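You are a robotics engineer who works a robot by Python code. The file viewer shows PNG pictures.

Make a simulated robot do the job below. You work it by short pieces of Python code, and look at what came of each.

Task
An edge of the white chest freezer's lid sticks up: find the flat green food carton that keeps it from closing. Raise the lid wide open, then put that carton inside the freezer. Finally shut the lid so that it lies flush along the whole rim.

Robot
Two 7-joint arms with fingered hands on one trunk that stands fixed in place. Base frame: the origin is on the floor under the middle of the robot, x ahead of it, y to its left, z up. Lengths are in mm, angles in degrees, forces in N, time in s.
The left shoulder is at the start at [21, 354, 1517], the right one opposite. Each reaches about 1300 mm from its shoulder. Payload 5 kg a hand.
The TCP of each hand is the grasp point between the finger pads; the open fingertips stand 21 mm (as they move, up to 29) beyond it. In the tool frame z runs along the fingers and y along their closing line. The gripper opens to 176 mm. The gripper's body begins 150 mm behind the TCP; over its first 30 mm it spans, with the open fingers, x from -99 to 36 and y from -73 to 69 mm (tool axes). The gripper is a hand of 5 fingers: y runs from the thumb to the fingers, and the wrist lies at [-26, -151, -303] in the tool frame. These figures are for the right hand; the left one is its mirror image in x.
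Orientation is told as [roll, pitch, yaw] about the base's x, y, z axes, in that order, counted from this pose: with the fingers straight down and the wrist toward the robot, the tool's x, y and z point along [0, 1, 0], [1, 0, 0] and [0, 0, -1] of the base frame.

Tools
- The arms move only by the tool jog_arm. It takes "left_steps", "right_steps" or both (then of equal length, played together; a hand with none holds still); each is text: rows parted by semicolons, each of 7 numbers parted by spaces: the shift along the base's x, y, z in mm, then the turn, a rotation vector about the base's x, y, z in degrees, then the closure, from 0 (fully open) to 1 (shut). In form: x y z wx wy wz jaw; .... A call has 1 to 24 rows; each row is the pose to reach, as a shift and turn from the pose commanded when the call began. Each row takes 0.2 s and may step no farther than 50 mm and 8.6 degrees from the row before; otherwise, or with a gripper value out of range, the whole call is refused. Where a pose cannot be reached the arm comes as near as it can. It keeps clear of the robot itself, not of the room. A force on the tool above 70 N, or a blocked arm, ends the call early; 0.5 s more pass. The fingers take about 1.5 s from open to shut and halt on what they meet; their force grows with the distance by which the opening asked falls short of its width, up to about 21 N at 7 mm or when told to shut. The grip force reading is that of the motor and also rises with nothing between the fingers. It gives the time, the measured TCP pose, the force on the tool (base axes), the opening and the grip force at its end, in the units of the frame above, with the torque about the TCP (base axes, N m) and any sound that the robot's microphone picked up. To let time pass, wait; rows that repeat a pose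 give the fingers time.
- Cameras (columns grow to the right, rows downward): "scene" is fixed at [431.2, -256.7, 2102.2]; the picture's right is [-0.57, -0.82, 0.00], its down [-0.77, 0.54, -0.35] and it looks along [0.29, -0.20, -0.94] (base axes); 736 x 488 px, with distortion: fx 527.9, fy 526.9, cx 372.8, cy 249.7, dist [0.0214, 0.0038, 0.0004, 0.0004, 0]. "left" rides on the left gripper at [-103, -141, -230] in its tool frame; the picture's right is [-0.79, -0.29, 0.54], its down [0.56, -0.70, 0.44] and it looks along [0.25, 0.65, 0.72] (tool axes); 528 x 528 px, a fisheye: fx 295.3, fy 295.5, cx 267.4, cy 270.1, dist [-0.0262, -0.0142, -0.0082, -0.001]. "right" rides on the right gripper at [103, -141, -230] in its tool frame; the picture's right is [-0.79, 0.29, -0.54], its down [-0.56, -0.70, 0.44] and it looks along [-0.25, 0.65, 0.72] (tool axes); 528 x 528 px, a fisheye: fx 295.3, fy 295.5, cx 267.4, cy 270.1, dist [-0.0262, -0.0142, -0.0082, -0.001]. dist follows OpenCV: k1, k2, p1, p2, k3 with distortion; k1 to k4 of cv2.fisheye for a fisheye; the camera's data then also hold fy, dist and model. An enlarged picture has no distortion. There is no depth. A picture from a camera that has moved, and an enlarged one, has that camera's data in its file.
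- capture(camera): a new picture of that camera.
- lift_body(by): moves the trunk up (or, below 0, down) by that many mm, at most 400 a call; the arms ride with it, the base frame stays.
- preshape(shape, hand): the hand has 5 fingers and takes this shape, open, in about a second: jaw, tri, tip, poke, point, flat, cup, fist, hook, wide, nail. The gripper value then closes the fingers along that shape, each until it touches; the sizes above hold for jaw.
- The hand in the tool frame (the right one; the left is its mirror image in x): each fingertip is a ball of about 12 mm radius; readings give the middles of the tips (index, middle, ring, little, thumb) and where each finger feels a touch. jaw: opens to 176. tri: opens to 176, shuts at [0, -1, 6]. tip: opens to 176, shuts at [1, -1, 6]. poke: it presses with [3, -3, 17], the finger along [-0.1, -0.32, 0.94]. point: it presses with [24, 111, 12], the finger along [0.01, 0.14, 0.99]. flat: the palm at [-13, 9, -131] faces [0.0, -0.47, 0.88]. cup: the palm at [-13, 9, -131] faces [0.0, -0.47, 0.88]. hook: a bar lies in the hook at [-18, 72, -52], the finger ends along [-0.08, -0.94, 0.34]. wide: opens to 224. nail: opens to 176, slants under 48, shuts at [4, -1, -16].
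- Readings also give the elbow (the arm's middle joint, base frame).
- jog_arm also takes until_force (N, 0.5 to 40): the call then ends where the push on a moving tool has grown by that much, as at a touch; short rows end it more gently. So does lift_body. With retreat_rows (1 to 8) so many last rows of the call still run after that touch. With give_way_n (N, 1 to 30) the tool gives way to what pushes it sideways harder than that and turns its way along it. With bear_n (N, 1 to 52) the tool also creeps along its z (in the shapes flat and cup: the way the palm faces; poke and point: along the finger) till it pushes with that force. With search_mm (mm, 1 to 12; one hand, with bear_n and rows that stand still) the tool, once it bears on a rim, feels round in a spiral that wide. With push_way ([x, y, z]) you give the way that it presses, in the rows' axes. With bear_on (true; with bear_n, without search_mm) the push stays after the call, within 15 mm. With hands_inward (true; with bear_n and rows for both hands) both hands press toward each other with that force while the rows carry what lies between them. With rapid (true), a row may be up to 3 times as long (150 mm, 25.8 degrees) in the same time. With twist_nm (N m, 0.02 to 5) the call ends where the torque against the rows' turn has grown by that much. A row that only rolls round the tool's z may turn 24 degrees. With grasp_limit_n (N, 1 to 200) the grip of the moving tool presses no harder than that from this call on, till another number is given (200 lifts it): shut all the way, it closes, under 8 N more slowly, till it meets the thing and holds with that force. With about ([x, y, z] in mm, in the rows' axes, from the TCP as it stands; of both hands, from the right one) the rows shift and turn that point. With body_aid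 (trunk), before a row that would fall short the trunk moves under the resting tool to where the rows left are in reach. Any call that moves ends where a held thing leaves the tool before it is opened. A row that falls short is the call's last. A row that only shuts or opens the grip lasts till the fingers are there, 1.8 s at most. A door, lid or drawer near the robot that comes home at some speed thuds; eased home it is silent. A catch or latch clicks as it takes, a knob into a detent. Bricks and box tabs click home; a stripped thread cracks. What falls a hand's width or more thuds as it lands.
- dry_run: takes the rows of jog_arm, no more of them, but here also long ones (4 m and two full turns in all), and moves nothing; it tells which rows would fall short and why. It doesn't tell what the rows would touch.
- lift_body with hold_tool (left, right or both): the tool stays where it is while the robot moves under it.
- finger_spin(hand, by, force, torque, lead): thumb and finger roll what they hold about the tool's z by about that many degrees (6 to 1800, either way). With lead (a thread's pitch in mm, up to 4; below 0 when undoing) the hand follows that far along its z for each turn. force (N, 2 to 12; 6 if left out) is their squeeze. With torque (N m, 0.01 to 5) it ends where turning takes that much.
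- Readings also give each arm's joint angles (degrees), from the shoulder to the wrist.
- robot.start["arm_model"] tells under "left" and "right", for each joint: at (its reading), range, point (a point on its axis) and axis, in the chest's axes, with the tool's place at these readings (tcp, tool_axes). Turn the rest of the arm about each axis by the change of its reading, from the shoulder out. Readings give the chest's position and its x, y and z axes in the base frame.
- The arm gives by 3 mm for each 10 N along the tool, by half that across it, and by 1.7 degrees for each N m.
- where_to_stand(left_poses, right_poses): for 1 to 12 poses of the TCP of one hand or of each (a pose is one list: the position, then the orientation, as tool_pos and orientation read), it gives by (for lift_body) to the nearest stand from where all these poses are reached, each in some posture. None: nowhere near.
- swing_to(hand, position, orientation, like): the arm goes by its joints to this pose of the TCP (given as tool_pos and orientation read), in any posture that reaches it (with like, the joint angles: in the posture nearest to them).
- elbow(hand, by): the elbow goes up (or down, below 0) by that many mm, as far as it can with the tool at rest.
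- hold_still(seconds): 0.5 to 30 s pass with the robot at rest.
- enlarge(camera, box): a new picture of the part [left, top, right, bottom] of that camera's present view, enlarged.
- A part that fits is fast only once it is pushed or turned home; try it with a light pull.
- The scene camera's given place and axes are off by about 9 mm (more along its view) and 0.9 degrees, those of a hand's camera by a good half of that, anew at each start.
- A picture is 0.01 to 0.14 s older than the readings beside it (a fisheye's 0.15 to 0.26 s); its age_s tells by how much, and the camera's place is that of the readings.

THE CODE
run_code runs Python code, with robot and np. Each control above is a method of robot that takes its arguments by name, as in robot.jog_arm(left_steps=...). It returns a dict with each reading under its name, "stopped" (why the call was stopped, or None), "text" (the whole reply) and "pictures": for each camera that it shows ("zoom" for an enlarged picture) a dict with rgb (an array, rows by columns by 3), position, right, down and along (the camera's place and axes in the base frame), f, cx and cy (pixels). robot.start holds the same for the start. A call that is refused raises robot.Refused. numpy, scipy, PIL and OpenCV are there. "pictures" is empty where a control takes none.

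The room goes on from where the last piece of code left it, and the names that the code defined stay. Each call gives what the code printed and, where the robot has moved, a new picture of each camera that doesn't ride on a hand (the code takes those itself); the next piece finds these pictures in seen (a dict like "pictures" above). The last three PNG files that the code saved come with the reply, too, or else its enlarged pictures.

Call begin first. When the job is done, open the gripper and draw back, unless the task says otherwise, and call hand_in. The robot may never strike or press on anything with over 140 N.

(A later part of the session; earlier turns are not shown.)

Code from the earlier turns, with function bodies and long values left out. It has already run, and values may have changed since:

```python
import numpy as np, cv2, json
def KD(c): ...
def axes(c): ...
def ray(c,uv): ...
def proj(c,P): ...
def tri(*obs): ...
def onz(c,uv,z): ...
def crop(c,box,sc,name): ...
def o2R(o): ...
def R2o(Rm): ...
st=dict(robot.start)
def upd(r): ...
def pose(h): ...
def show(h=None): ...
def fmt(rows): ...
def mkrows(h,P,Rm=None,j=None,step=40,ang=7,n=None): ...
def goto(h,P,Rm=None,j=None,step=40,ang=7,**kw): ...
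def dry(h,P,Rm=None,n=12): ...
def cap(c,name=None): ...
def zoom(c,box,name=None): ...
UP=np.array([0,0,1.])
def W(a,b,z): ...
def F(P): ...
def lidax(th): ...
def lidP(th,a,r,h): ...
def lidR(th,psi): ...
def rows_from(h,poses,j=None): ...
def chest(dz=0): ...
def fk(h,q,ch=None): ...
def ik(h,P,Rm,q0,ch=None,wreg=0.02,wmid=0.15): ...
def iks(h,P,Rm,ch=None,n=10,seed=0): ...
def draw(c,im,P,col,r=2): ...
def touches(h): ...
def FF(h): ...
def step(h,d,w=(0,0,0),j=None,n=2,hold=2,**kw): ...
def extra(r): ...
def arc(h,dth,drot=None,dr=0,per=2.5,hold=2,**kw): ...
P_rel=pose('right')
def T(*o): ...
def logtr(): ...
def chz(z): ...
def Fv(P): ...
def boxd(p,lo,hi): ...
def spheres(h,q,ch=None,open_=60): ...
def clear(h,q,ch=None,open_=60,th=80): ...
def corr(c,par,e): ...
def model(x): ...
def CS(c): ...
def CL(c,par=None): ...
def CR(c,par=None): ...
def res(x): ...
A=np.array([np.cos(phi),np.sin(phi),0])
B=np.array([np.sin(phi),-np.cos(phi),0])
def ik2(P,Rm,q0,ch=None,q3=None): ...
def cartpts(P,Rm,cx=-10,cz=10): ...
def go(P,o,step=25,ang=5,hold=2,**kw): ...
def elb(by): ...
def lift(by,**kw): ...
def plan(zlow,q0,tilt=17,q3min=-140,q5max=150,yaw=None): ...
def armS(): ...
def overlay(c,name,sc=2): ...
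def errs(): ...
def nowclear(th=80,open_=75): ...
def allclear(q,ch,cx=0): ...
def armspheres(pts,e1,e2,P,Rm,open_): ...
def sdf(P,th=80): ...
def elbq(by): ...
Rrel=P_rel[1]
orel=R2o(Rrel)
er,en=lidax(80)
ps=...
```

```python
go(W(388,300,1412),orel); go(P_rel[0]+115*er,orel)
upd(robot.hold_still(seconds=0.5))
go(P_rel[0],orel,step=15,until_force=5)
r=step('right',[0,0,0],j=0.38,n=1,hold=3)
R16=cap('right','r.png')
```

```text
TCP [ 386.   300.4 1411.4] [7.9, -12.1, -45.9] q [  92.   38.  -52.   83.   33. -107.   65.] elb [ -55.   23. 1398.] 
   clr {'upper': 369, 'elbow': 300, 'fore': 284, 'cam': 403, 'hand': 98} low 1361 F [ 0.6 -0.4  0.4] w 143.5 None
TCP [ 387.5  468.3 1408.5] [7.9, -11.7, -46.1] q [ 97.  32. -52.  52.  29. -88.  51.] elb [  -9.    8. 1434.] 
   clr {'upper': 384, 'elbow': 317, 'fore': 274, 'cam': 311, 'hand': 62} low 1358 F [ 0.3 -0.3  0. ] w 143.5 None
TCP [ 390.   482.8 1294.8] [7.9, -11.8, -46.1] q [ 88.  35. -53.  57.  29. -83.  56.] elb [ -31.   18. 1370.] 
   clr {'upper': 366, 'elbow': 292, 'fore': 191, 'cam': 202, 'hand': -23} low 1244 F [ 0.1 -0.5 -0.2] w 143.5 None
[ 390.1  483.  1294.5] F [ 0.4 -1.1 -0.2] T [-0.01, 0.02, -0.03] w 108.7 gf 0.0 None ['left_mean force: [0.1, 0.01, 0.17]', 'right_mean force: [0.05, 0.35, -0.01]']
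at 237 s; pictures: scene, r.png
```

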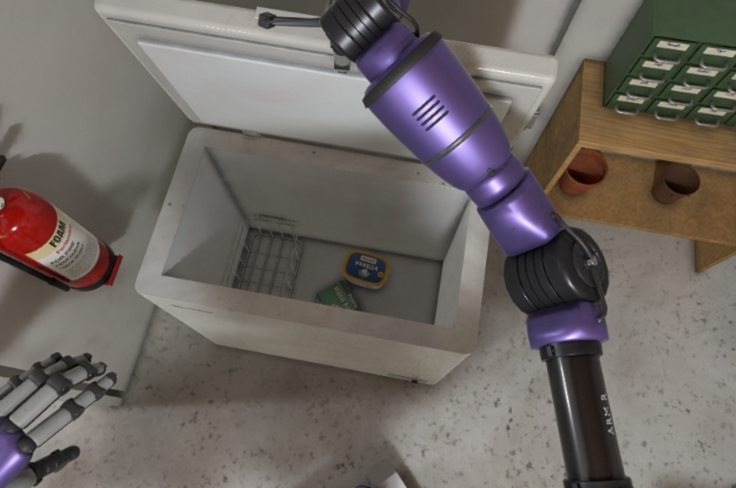

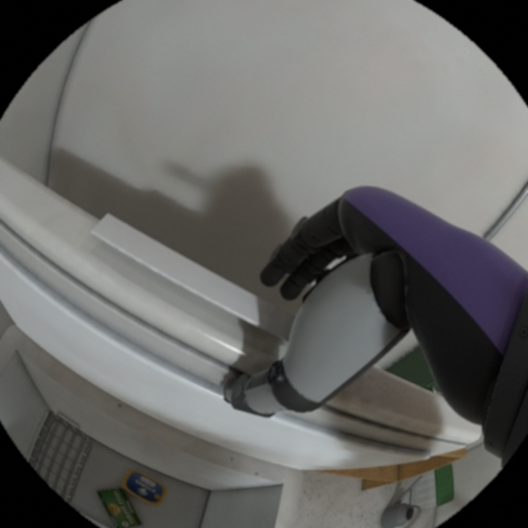

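```python
p,Rm=pose('right')
r=step('right',-18*Rm[:,1],n=2,hold=1,until_force=6)
r=step('right',[0,0,0],j=0.55,n=1,hold=3)
for i in range(3):
    r=arc('right',-9,drot=-7.5,dr=1,per=2,until_force=15)
    if r['stopped']: break
R16=cap('right','r.png')
```

```text
[ 389.3  466.3 1291.1] F [-0.1  0.4 -0.1] T [0.04, 0.02, 0.05] w 110.0 gf 0.1 None []
[ 389.4  466.2 1291.4] F [-0.7 -1.   0.2] T [0.01, -0.04, -0.02] w 78.6 gf 0.1 None ['left_mean force: [-0.09, -0.09, -0.1]', 'right_mean force: [-0.13, 0.01, 0.07]']
[ 387.9  392.7 1280.4] ang 75.2 r 492 F rad 2.3 tan 7.5 a -1.7 w 78.8 None ['right_touch: [[10.2, 41.9, 6.0], [-20.2, 41.0, 6.4], [-47.7, 41.6, 0.3], -, -]'] [80.3, 42.4, -54.0, 83.1, 23.5, -91.0, 68.3]
[ 389.9  317.2 1254.2] ang 65.9 r 492 F rad 3.6 tan 7.1 a 0.5 w 79.2 None ['right_touch: [[10.7, 41.7, 6.9], [-19.6, 41.1, 5.4], [-47.6, 41.6, -0.1], -, -]'] [75.2, 45.2, -57.1, 99.1, 15.5, -96.6, 77.3]
[ 386.9  248.7 1219.6] ang 57.0 r 494 F rad 0.7 tan 5.8 a 2.0 w 78.3 None ['right_touch: [[9.7, 40.9, 7.4], [-18.9, 41.4, 6.3], [-48.2, 42.0, 1.4], -, -]'] [71.5, 45.9, -62.7, 110.4, 5.7, -102.7, 84.8]
at 252 s; pictures: scene, r.png
```

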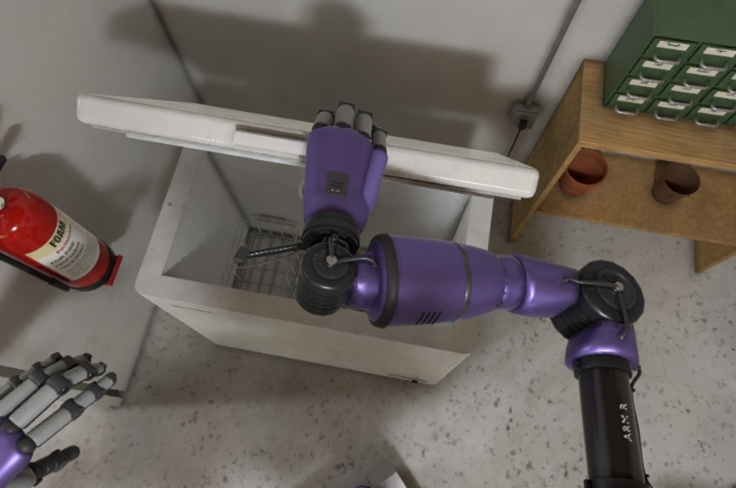

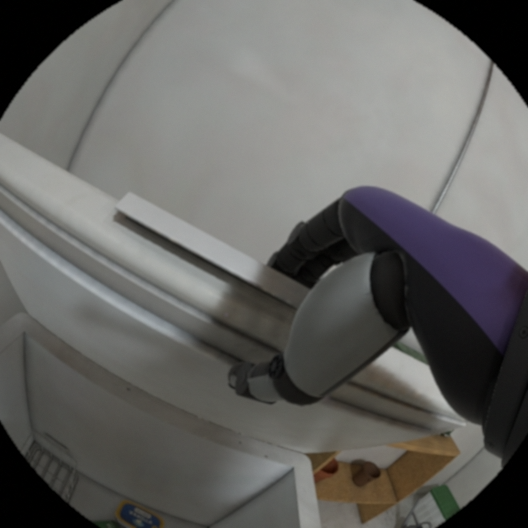

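```python
elbq(-150); print(F(st['right_elbow']),st['right_joint angles'],F(pose('right')[0]))
for i in range(4):
    r=arc('right',-9,drot=-9,dr=0,per=2,until_force=15); print('    elbow',F(st['right_elbow']))
    if r['stopped']: break
R16=cap('right','r.png'); L5=cap('left','l.png')
```

```text
[ -60.6  -53.8 1107.8] [50.7, 30.4, -31.8, 110.2, -14.4, -101.1, 59.9] [ 386.6  248.3 1219.5]
[ 388.2  184.6 1173.6] ang 47.9 r 497 F rad -0.3 tan 4.6 a -0.1 w 78.2 None ['right_touch: [[11.1, 40.9, 7.5], [-20.3, 41.5, 7.2], [-48.3, 42.2, 0.2], -, -]'] [43.0, 30.6, -39.2, 117.2, -28.5, -100.6, 65.5]
    elbow [ -84.7  -81.4 1058.3]
[ 388.8  133.8 1118.8] ang 39.2 r 496 F rad 1.2 tan 4.5 a -0.2 w 78.4 None ['right_touch: [[10.5, 40.0, 6.9], [-19.5, 41.4, 7.5], [-48.8, 41.5, 0.2], -, -]'] [37.1, 31.0, -48.8, 118.4, -43.9, -100.0, 72.8]
    elbow [-112.3 -106.8 1024. ]
[ 390.1   88.8 1054.9] ang 30.2 r 497 F rad 1.6 tan 3.8 a -1.3 w 78.9 None ['right_touch: [[10.4, 41.0, 6.7], [-18.1, 41.3, 6.7], [-48.9, 42.4, -0.3], -, -]'] [32.2, 30.3, -57.9, 113.7, -59.2, -99.8, 80.9]
    elbow [-127.  -138.4  996.8]
[388.2  56.3 982.3] ang 21.0 r 495 F rad 0.8 tan 2.2 a 0.5 w 78.8 None ['right_touch: [[10.3, 40.1, 8.2], [-19.3, 41.2, 7.2], -, -, -]'] [28.4, 28.4, -65.0, 104.0, -72.3, -100.9, 90.5]
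    elbow [-134.2 -167.7  975.9]
at 270 s; pictures: scene, r.png, l.png
```

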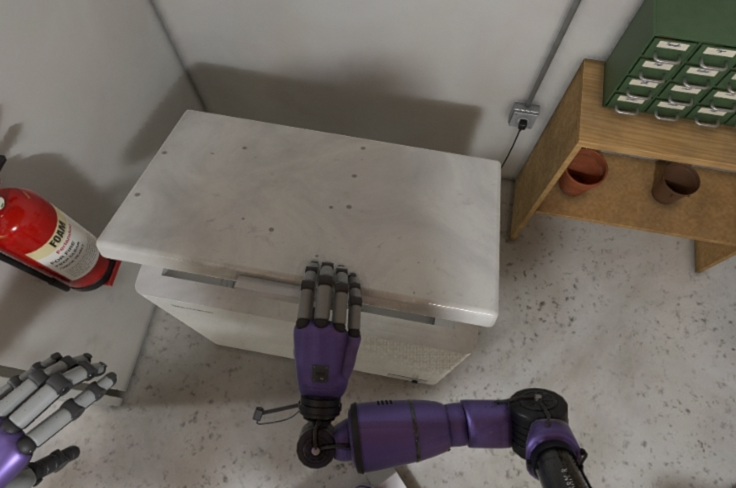

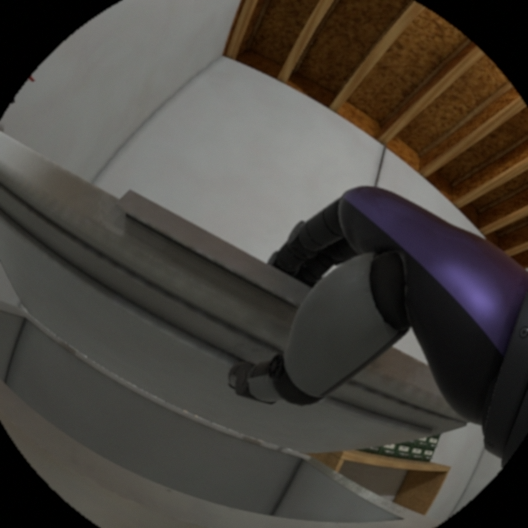

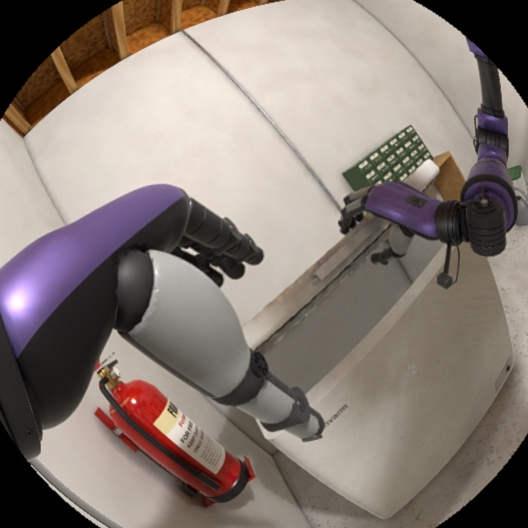

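```python
r=upd(robot.hold_still(seconds=1)); print(extra(r))
R17=cap('right'); L5=cap('left')
RZ9=zoom('right',(70,160,190,280),'a.png'); LZ9=zoom('left',(285,235,365,315),'b.png'); Z9=zoom('scene',(200,240,320,320),'c.png')
```

```text
['left_mean force: [-0.1, -0.28, -0.15]', 'right_mean force: [0.13, 0.06, 2.63]', 'right_touch: [[10.3, 40.2, 7.4], [-20.3, 41.3, 6.9], -, -, -]']
at 271 s; pictures: scene, a.png, b.png, c.png
```

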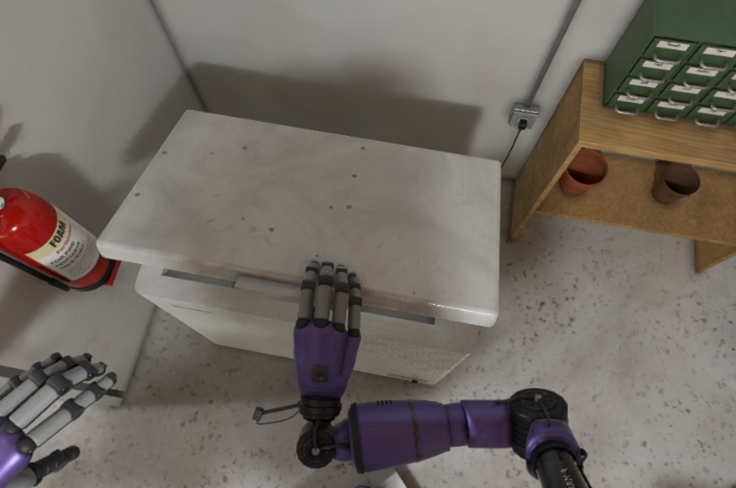

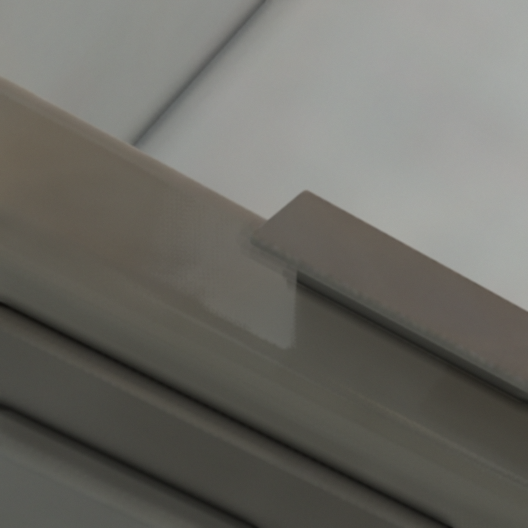

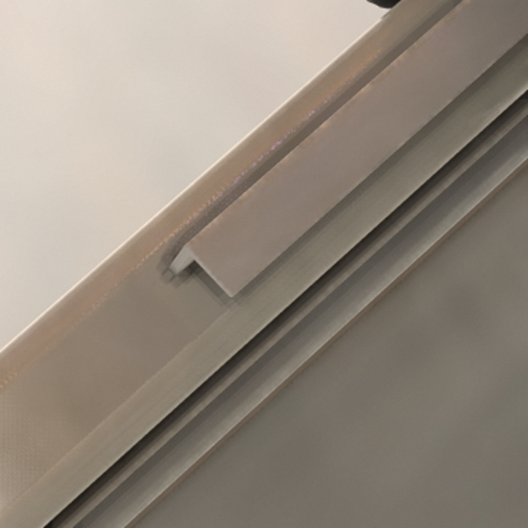

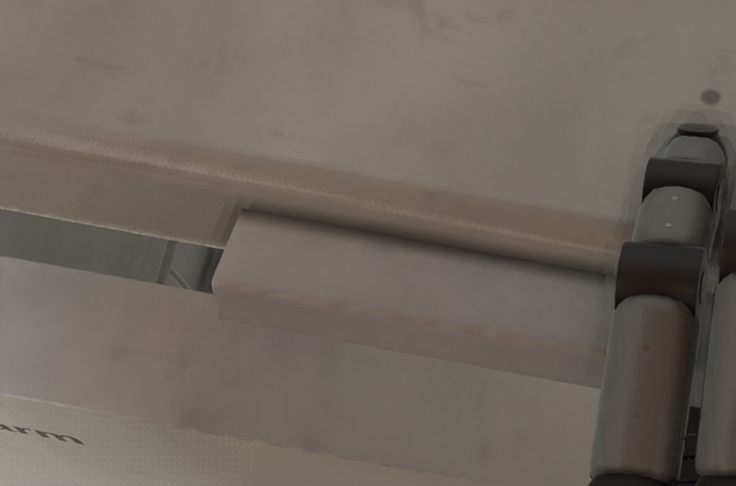

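```python
cr,cl,cs=CR(RZ9,R17),CL(LZ9,L5),CS(Z9)
Ht=tri((cr,(305,190)),(cl,(188,243)),(cs,(212,286))); Hb=tri((cr,(251,238)),(cl,(232,296)),(cs,(219,318))); Hr=tri((cl,(167,268)),(cs,(243,208)))
P,Rm=pose('right')
print(F(Ht[0]),Ht[1],F(Hb[0]),Hb[1],F(Hr[0]),Hr[1])
print('tips',[F(P+Rm@np.array(t)) for t in st['right_fingertips']],'touch',F(P+Rm@np.array([10,40.5,7])))
print('tool z',(Rm[:,2]@np.array([A,B,UP]).T).round(3),'y',(Rm[:,1]@np.array([A,B,UP]).T).round(3))
print('spot',T((cs,(710,97)),(CS(Z9),(710,97))) if False else '', [F(onz(cs,(710,97),z)) for z in (1005,1015)])
```

```text
[ 556.5    4.6 1022.3] [1.2, 1.6, 0.8] [ 557.1   -1.7 1001. ] [0.2, 1.4, 1.3] [ 556.7   36.9 1012.1] [0.9, 0.9]
tips [array([ 398.9,   78.7, 1029.6]), array([ 368.4,   83.2, 1027.4]), array([ 339.3,   80.8, 1027.7]), array([ 310.8,   65.7, 1035.9]), array([389.6,  43.2, 930.2])] touch [ 398.6   75.4 1018.4]
tool z [ 0.144  0.932 -0.333] y [-0.017  0.338  0.941]
spot  [array([ 403.9,  111.4, 1005. ]), array([ 402.1,  108.1, 1015. ])]
at 271 s; pictures: none, as the robot has not moved
```

```python
er,en=lidax(17.5)
r=step('right',[0,0,0],j=0.38,n=1,hold=3)
p,Rm=pose('right')
go(p+75*er+3*en,R2o(lidR(23,3)),step=15)
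r=step('right',[0,0,0],j=0.62,n=1,hold=3)
tgt=W(395,4.6,1022.3)-7.5*er-10*en; print(F(tgt))
go(tgt,R2o(lidR(23,3)),step=8,until_force=4)
upd(robot.hold_still(seconds=0.6)); print(F(pose('right')[0]))
L5=cap('left'); LZ10=zoom('left',(300,170,420,290),'b.png'); Z9=zoom('scene',(250,250,370,330),'c.png'); R17=cap('right','r.png')
```

```text
[388.2  54.9 980.2] F [ 0.1 -0.5 -0.4] T [-0.03, 0.05, 0.02] w 109.7 gf 0.1 None ['left_mean force: [0.11, -0.04, 0.11]', 'right_mean force: [-0.25, -0.2, 0.38]']
TCP [ 389.2  -14.6 1005.1] [2.4, -66.9, -44.5] q [ 20.  18. -56. 108. -81. -99.  76.] elb [-106. -255.  918.] 
   clr {'upper': 281, 'elbow': 221, 'fore': 214, 'cam': 321, 'hand': 139} low 939 F [-0.8 -0.4  0.1] w 109.7 None
[ 389.3  -14.7 1005.1] F [ 0.  -0.3 -0.3] T [-0.01, -0.01, 0.02] w 66.6 gf 0.0 None ['left_mean force: [0.27, -0.04, -0.03]', 'right_mean force: [-0.2, -0.07, 0.04]']
[ 395.     8.7 1010.5]
TCP [ 395.5    6.8 1010.4] [3.9, -67.3, -45.8] q [ 21.  18. -55. 107. -80. -98.  77.] elb [-104. -243.  925.] 
   clr {'upper': 275, 'elbow': 213, 'fore': 204, 'cam': 305, 'hand': 140} low 943 F [-0.4  0.1  0.1] w 66.5 None
[ 395.6    7.  1010.2]
at 278 s; pictures: scene, b.png, c.png, r.png
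```

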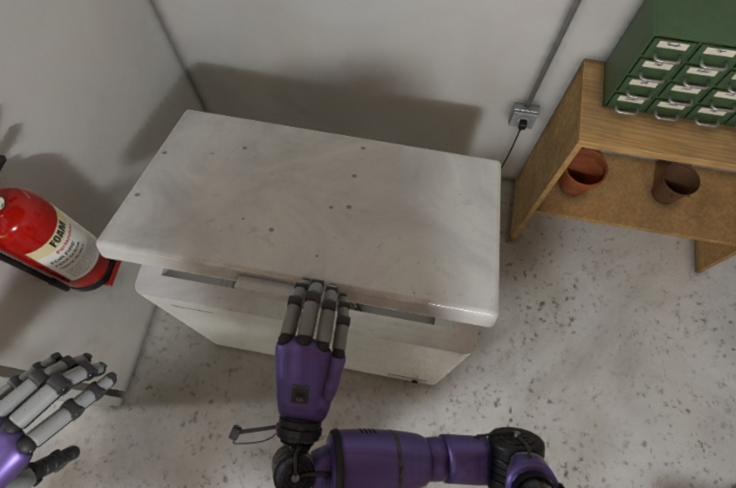

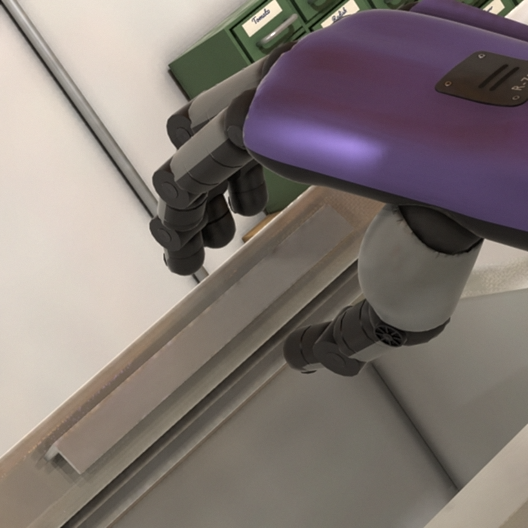

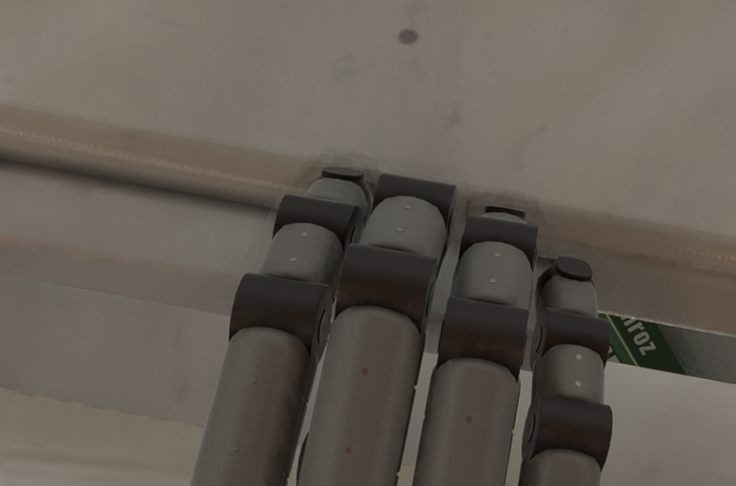

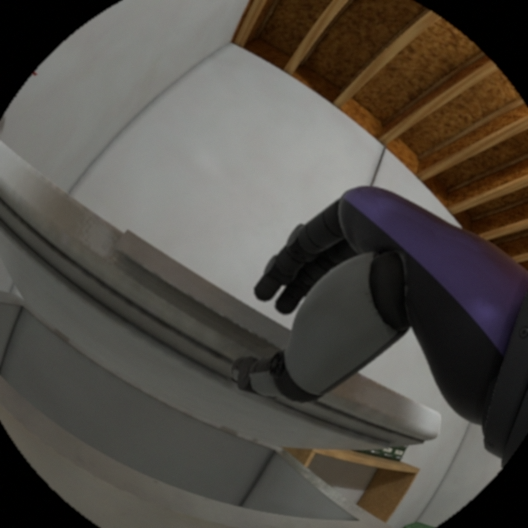

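```python
r=step('right',[0,0,0],j=0.83,n=1,hold=4,grasp_limit_n=8)
print(st['right_fingertips'])
r=step('right',[0,0,0],j=0.89,n=1,hold=4)
print(st['right_fingertips'])
L5=cap('left'); LZ10=zoom('left',(300,170,420,290),'b.png')
r=arc('right',-6,drot=-5,per=1,until_force=10)
if not r['stopped']: r=arc('right',-5,drot=-4,per=1,until_force=10)
R17=cap('right','r.png')
```

```text
[ 395.6    6.9 1010.3] F [0.3 0.7 0.7] T [0.03, 0.0, -0.02] w 28.8 gf 0.0 None ['left_mean force: [-0.05, 0.08, 0.17]', 'right_mean force: [-0.13, -0.08, 0.14]']
[[10.1, 27.4, 7.3], [-19.3, 27.2, 6.6], [-48.5, 28.1, -0.1], [-74.0, 32.6, -21.4], [0.6, -28.2, 5.1]]
[ 395.5    7.2 1010.3] F [-1.9  0.8 -0.9] T [-0.04, 0.01, -0.08] w 20.4 gf 5.2 None ['left_mean force: [0.29, -0.11, -0.14]', 'right_mean force: [0.38, -0.31, 0.09]', 'right_touch: [[9.9, 10.9, 7.3], [-18.2, 11.5, 7.2], [-47.7, 11.6, 2.2], -, [0.1, -14.1, -2.8]]']
[[9.6, 20.5, 7.4], [-19.2, 21.7, 6.0], [-48.0, 20.2, 1.1], [-73.6, 21.3, -21.0], [0.0, -23.5, 4.1]]
[394.7 -11.9 957.6] ang 16.1 r 551 F rad -0.4 tan 2.5 a 2.7 w 21.3 None ['right_touch: [[10.1, 12.3, 6.8], [-18.8, 12.0, 7.0], [-47.9, 11.1, 1.3], -, [-0.1, -13.1, -3.4]]'] [19.7, 17.9, -58.7, 99.2, -86.0, -99.3, 84.3]
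[394.  -23.7 912.1] ang 11.2 r 552 F rad 0.3 tan 0.7 a -0.1 w 21.3 None ['right_touch: [[10.1, 10.5, 7.5], [-19.0, 12.2, 7.1], [-47.6, 10.9, 1.0], -, [-0.5, -12.4, -3.6]]'] [17.0, 15.3, -58.2, 90.7, -92.4, -98.9, 91.3]
at 287 s; pictures: scene, b.png, r.png
```

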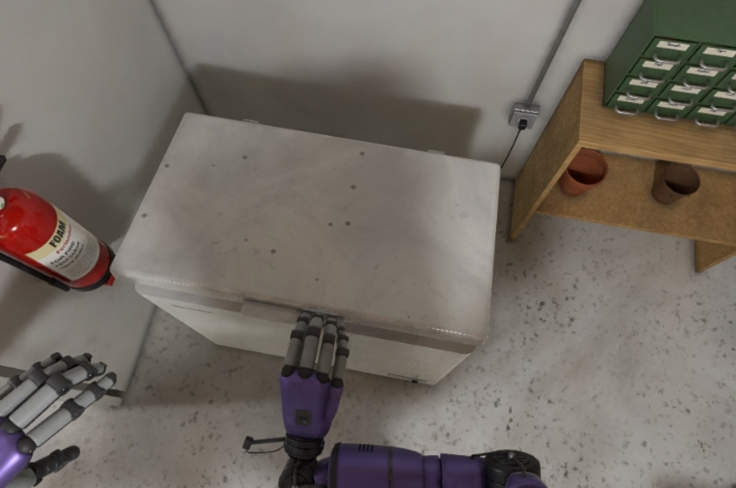

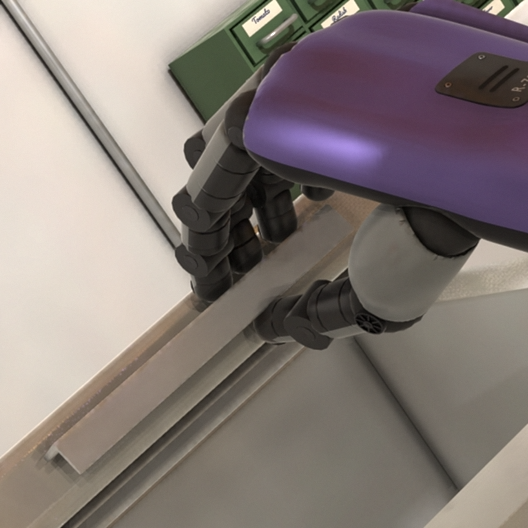

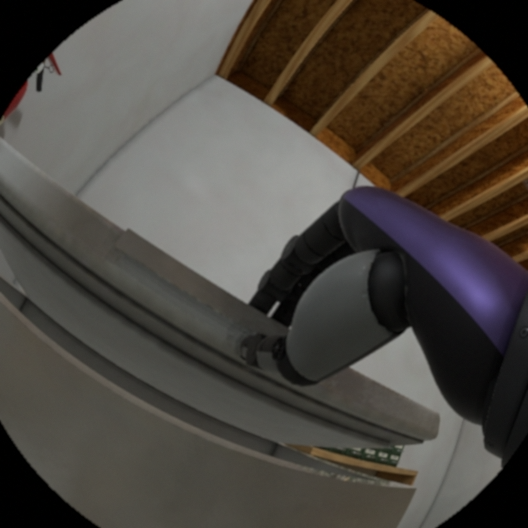

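```python
for d in (-3.5,-3,-2,-1.5,-1.5):
    r=arc('right',d,drot=d*0.8,per=0.5,until_force=6)
    if r['stopped']: break
r=upd(robot.hold_still(seconds=1)); print(extra(r),F(pose('right')[0]))
R18=cap('right','r.png'); L6=cap('left','l.png')
```

```text
[394.4 -29.7 877.9] ang 7.6 r 553 F rad 1.7 tan 1.5 a -0.4 w 21.3 None ['right_touch: [[9.8, 10.6, 7.0], [-18.5, 10.8, 6.8], [-47.4, 10.9, 0.8], -, [0.3, -14.6, -3.0]]'] [16.8, 13.8, -59.2, 83.9, -94.9, -100.4, 96.3]
[395.1 -32.2 848.5] ang 4.5 r 552 F rad 1.7 tan 1.1 a 2.0 w 21.3 None ['right_touch: [[9.8, 11.2, 7.4], [-19.6, 11.2, 6.8], [-48.2, 11.1, 0.7], -, [0.1, -14.2, -3.2]]'] [16.9, 12.2, -59.9, 76.9, -97.0, -102.1, 101.3]
[394.3 -31.9 826.1] ang 2.2 r 550 F rad 1.0 tan -1.2 a 1.5 w 21.7 None ['right_touch: [-, -, -, -, [0.0, -17.1, -4.1]]', 'heard: click'] [17.2, 10.8, -60.2, 71.8, -97.9, -103.4, 104.7]
[393.6 -31.9 825.7] ang 2.2 r 550 F rad 1.1 tan -1.2 a 1.5 w 18.6 stopped in row 1 (right hand): the held thing left the tool; the commanded pose is now the measured one ['right_touch: [-, -, -, -, [-0.1, -18.1, -4.5]]', 'stopped in row 1 (right hand): the held thing left the tool; the commanded pose is now the measured one'] [17.1, 10.8, -60.1, 72.0, -97.8, -103.3, 104.6]
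['left_mean force: [0.12, 0.19, 0.0]', 'right_mean force: [0.23, 0.88, -5.57]', 'right_touch: [-, -, -, -, [0.8, -17.2, -3.7]]'] [394.2 -33.  825.1]
at 294 s; pictures: scene, r.png, l.png
```

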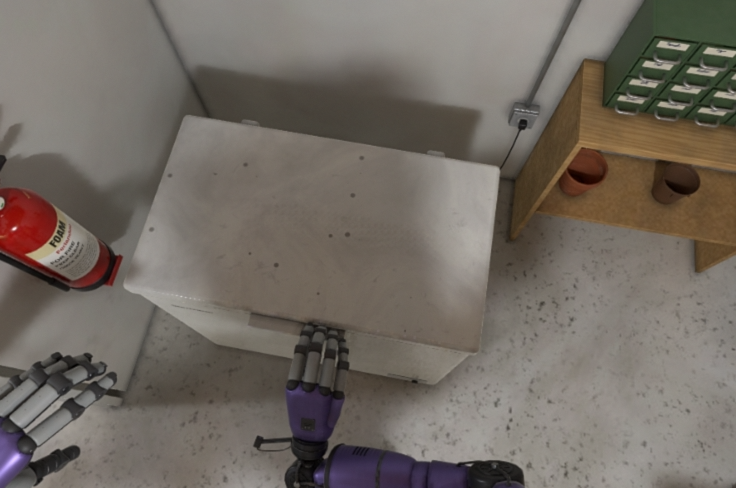

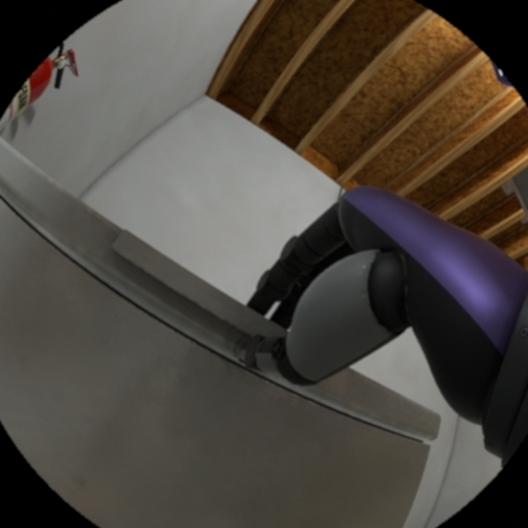

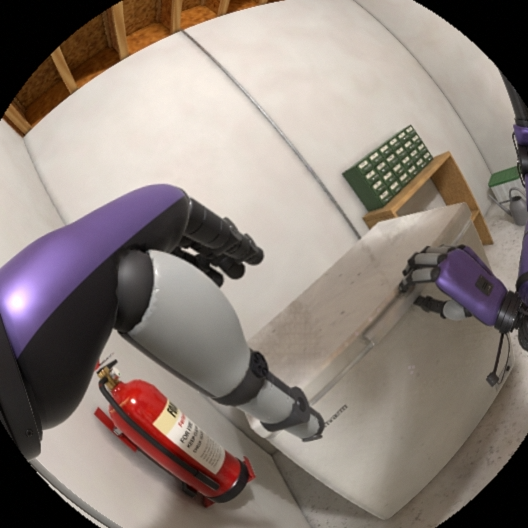

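```python
r=step('right',[0,0,0],j=0.7,n=1,hold=4,grasp_limit_n=200)
Sa=zoom('scene',(100,230,320,376))
r=step('right',-30*UP,n=10,hold=0,until_force=10)
r=upd(robot.hold_still(seconds=0.6)); print(extra(r),F(pose('right')[0]))
Sb=zoom('scene',(100,230,320,376))
g=lambda c: cv2.cvtColor(c['rgb'],cv2.COLOR_RGB2GRAY).astype(np.float32)[:260,:480]
print('lid shift px',cv2.phaseCorrelate(g(Sa),g(Sb)))
p,Rm=pose('right')
go(W(394,-35,824),R2o(Rm),step=10)
go(W(394,-170,830),R2o(Rm),step=20)
upd(robot.hold_still(seconds=0.6))
R19=cap('right','r.png'); print(F(R19['position']))
```

```text
[393.8 -33.  825.6] F [0.5 0.4 1. ] T [0.01, -0.01, -0.02] w 54.1 gf 0.1 None ['left_mean force: [-0.03, 0.09, -0.11]', 'right_mean force: [0.15, 0.05, -1.69]']
[393.9 -33.6 813.7] F [-3.2  0.5 11.1] T [-0.33, -0.05, -0.01] w 55.3 gf 0.1 stopped in row 8 (right hand): the force on the tool changed by as much as was asked; the commanded pose now lies on the row's line, as far along as the tool got ['right_touch: [-, [-26.2, 38.9, 22.1], -, -, -]', "stopped in row 8 (right hand): the force on the tool changed by as much as was asked; the commanded pose now lies on the row's line, as far along as the tool got"]
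['left_mean force: [-0.23, 0.32, -0.22]', 'right_mean force: [0.13, -0.91, 11.81]', 'right_touch: [-, [-26.3, 36.8, 21.2], -, -, -]'] [394.4 -32.7 815.1]
lid shift px ((0.011331656095563858, 0.008989298740061713), 0.9892519725399253)
TCP [392.9 -36.  818.5] [4.2, -82.7, -46.3] q [  17.   10.  -60.   71.  -98. -104.  106.] elb [ -80. -324.  897.] 
   clr {'upper': 319, 'elbow': 264, 'fore': 254, 'cam': 272, 'hand': 27} low 756 F [-0.1  0.5 -0.6] w 53.8 None
TCP [ 393.5 -169.3  830.8] [-0.7, -84.2, -41.4] q [  11.    4.  -62.   73. -108. -108.   99.] elb [ -76. -397.  880.] 
   clr {'upper': 372, 'elbow': 330, 'fore': 336, 'cam': 403, 'hand': 158} low 769 F [1.1 0.4 0.2] w 53.8 None
[ 485.8 -417.2  714.3]
at 304 s; pictures: scene, r.png
```

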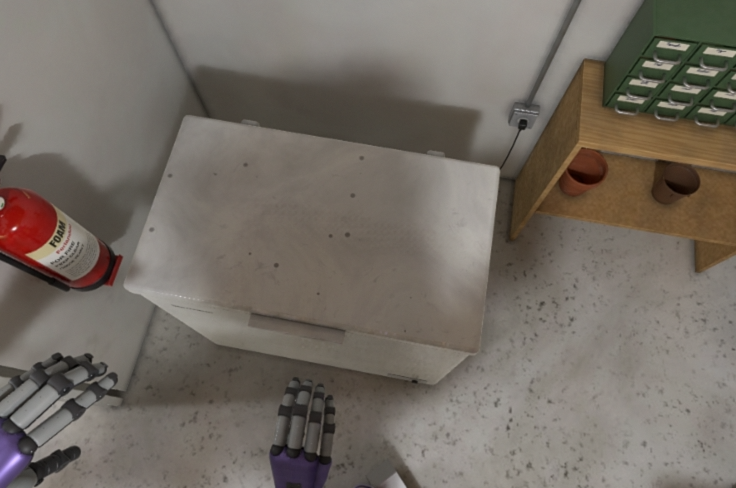

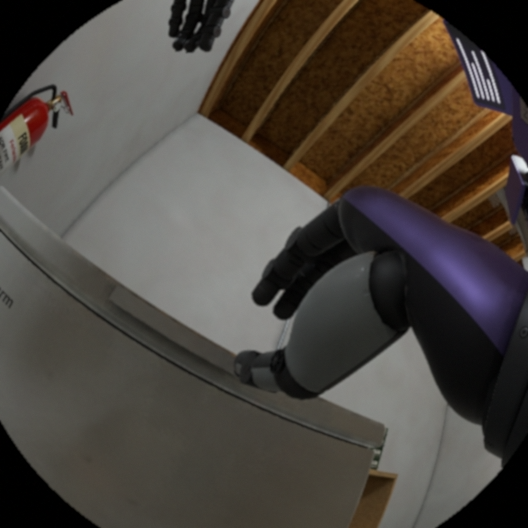

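```python
go(W(394,-190,900),R2o(lidR(15,3)),step=20)
r=step('right',[0,0,0],j=0.0,n=1,hold=4)
goto('left',[720,260,1100],o2R([0,-38,-72]))
upd(robot.hold_still(seconds=2)); show()
R20=cap('right'); c=CR(R20)
for nm,P in (('a.png',W(800,0,795)),('b.png',W(40,0,795))):
    u,v=proj(c,P)[0]; print(u,v); u=float(np.clip(u,60,468)); v=float(np.clip(v,60,468)); zoom('right',(int(u-60),int(v-60),int(u+60),int(v+60)),nm)
L7=cap('left'); zoom('left',(250,180,510,440),'c.png')
```

```text
TCP [ 394.4 -189.9  900. ] [3.7, -74.9, -45.9] q [   8.    5.  -62.   91. -105. -103.   86.] elb [ -98. -404.  877.] 
   clr {'upper': 381, 'elbow': 342, 'fore': 353, 'cam': 441, 'hand': 195} low 834 F [ 0.6 -0.1 -0.1] w 53.8 None
[ 394.6 -189.8  899.9] F [0.9 0.1 0.3] T [0.01, 0.0, -0.01] w 169.6 gf 0.0 None ['left_mean force: [-0.1, -0.02, 0.05]', 'right_mean force: [-0.05, -0.01, -0.07]']
left t 312.9 pos [718.9, 263.2, 1099.5] ori [0.2, -38.2, -72.0] F [0.0, -0.6, -1.0] T [0.0, -0.03, 0.02] w 176.1 gf 0.1 elb [231.2, 685.8, 1057.1] J [29.0, 42.5, -12.5, 103.8, 106.5, -64.9, -49.7] stop None
left t 315.0 pos [718.5, 262.1, 1099.7] ori [0.1, -38.2, -72.0] F [-0.6, -0.1, -0.9] T [0.0, 0.01, -0.01] w 176.1 gf 0.1 elb [230.7, 686.2, 1055.7] J [29.1, 42.4, -12.6, 103.8, 106.5, -64.9, -49.6] stop None
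right t 315.0 pos [602.9, -171.5, 900.2] ori [3.6, -74.8, -45.7] F [-0.5, 0.1, 0.8] T [0.01, 0.0, -0.01] w 169.6 gf 0.0 elb [101.8, -368.9, 875.6] J [8.1, 5.2, -61.4, 91.0, -104.6, -103.0, 86.4] stop None
-4.415561432201116 258.3591070151957
350.5562387973957 459.47275777713924
at 317 s; pictures: scene, a.png, b.png, c.png
```

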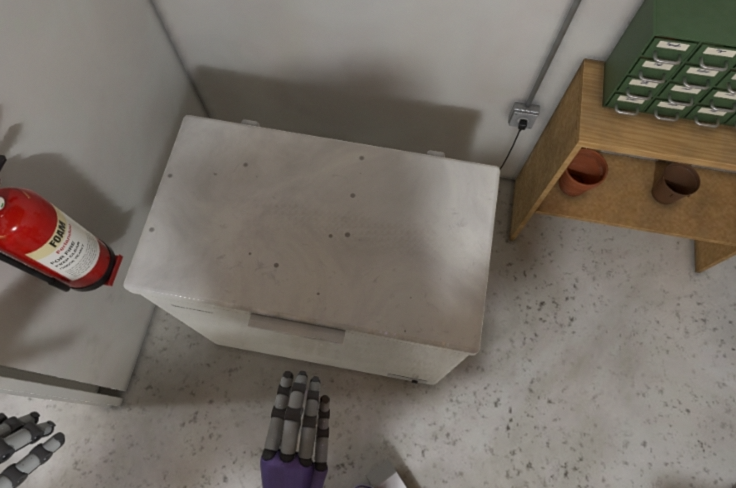

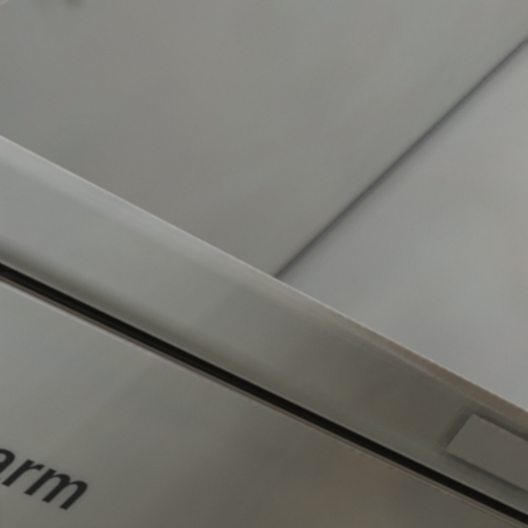

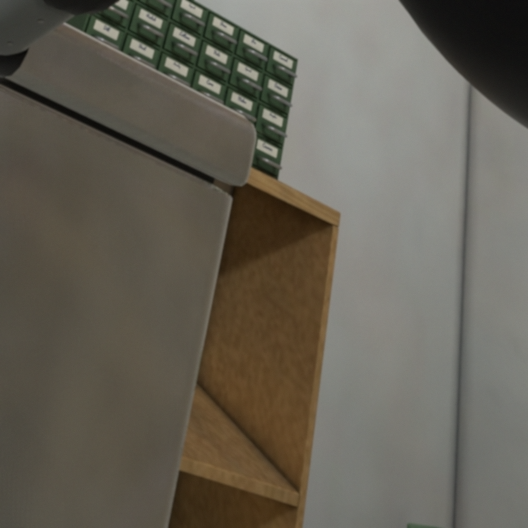

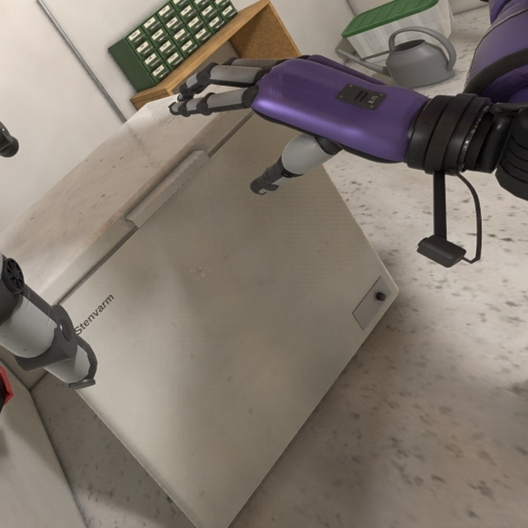

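```python
tg=W(430,-250,1020); Rt=lidR(18,10); dry('right',tg,Rt,n=4)
go(tg,R2o(Rt),step=20); upd(robot.hold_still(seconds=2)); show()
```

```text
every row is in reach
right fingertips at the last pose, as now bent (base frame): [[618.0, -117.0, 1112.0], [602.0, -143.0, 1113.0], [580.0, -163.0, 1113.0], [540.0, -166.0, 1114.0], [567.0, -82.0, 922.0]]
TCP [ 430.2 -248.4 1017.1] [9.2, -71.9, -44.3] q [   8.    2.  -64.  105. -105.  -96.   74.] elb [ -76. -426.  878.] 
   clr {'upper': 396, 'elbow': 361, 'fore': 384, 'cam': 537, 'hand': 296} low 948 F [-0.6  0.1  0.1] w 169.6 None
left t 322.9 pos [718.5, 262.1, 1099.7] ori [0.1, -38.2, -72.0] F [0.5, -0.1, 0.7] T [-0.01, 0.05, -0.03] w 176.1 gf 0.1 elb [230.7, 686.2, 1055.7] J [29.1, 42.4, -12.6, 103.8, 106.5, -64.9, -49.6] stop None
right t 322.9 pos [586.2, -103.7, 1017.5] ori [9.4, -72.1, -44.4] F [0.0, 0.1, 0.2] T [0.01, 0.01, -0.01] w 169.6 gf 0.1 elb [103.5, -337.2, 878.0] J [8.2, 2.3, -64.6, 105.4, -105.3, -96.4, 73.8] stop None
at 323 s; pictures: scene
```

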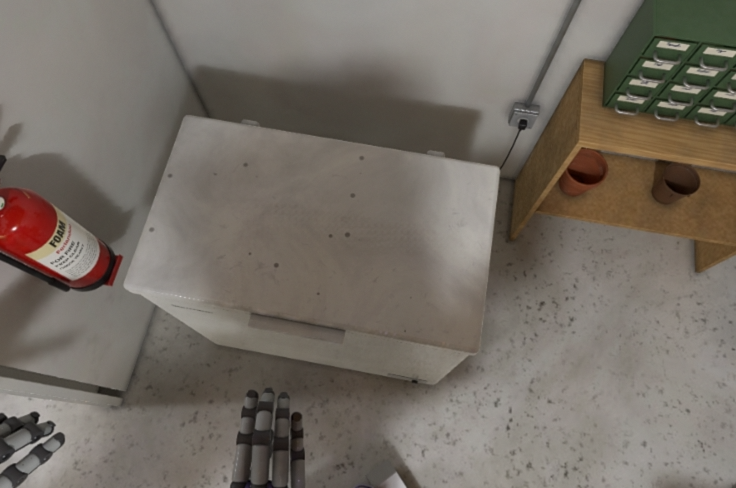

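Request:
hand_in()

```text
Handed in.
```

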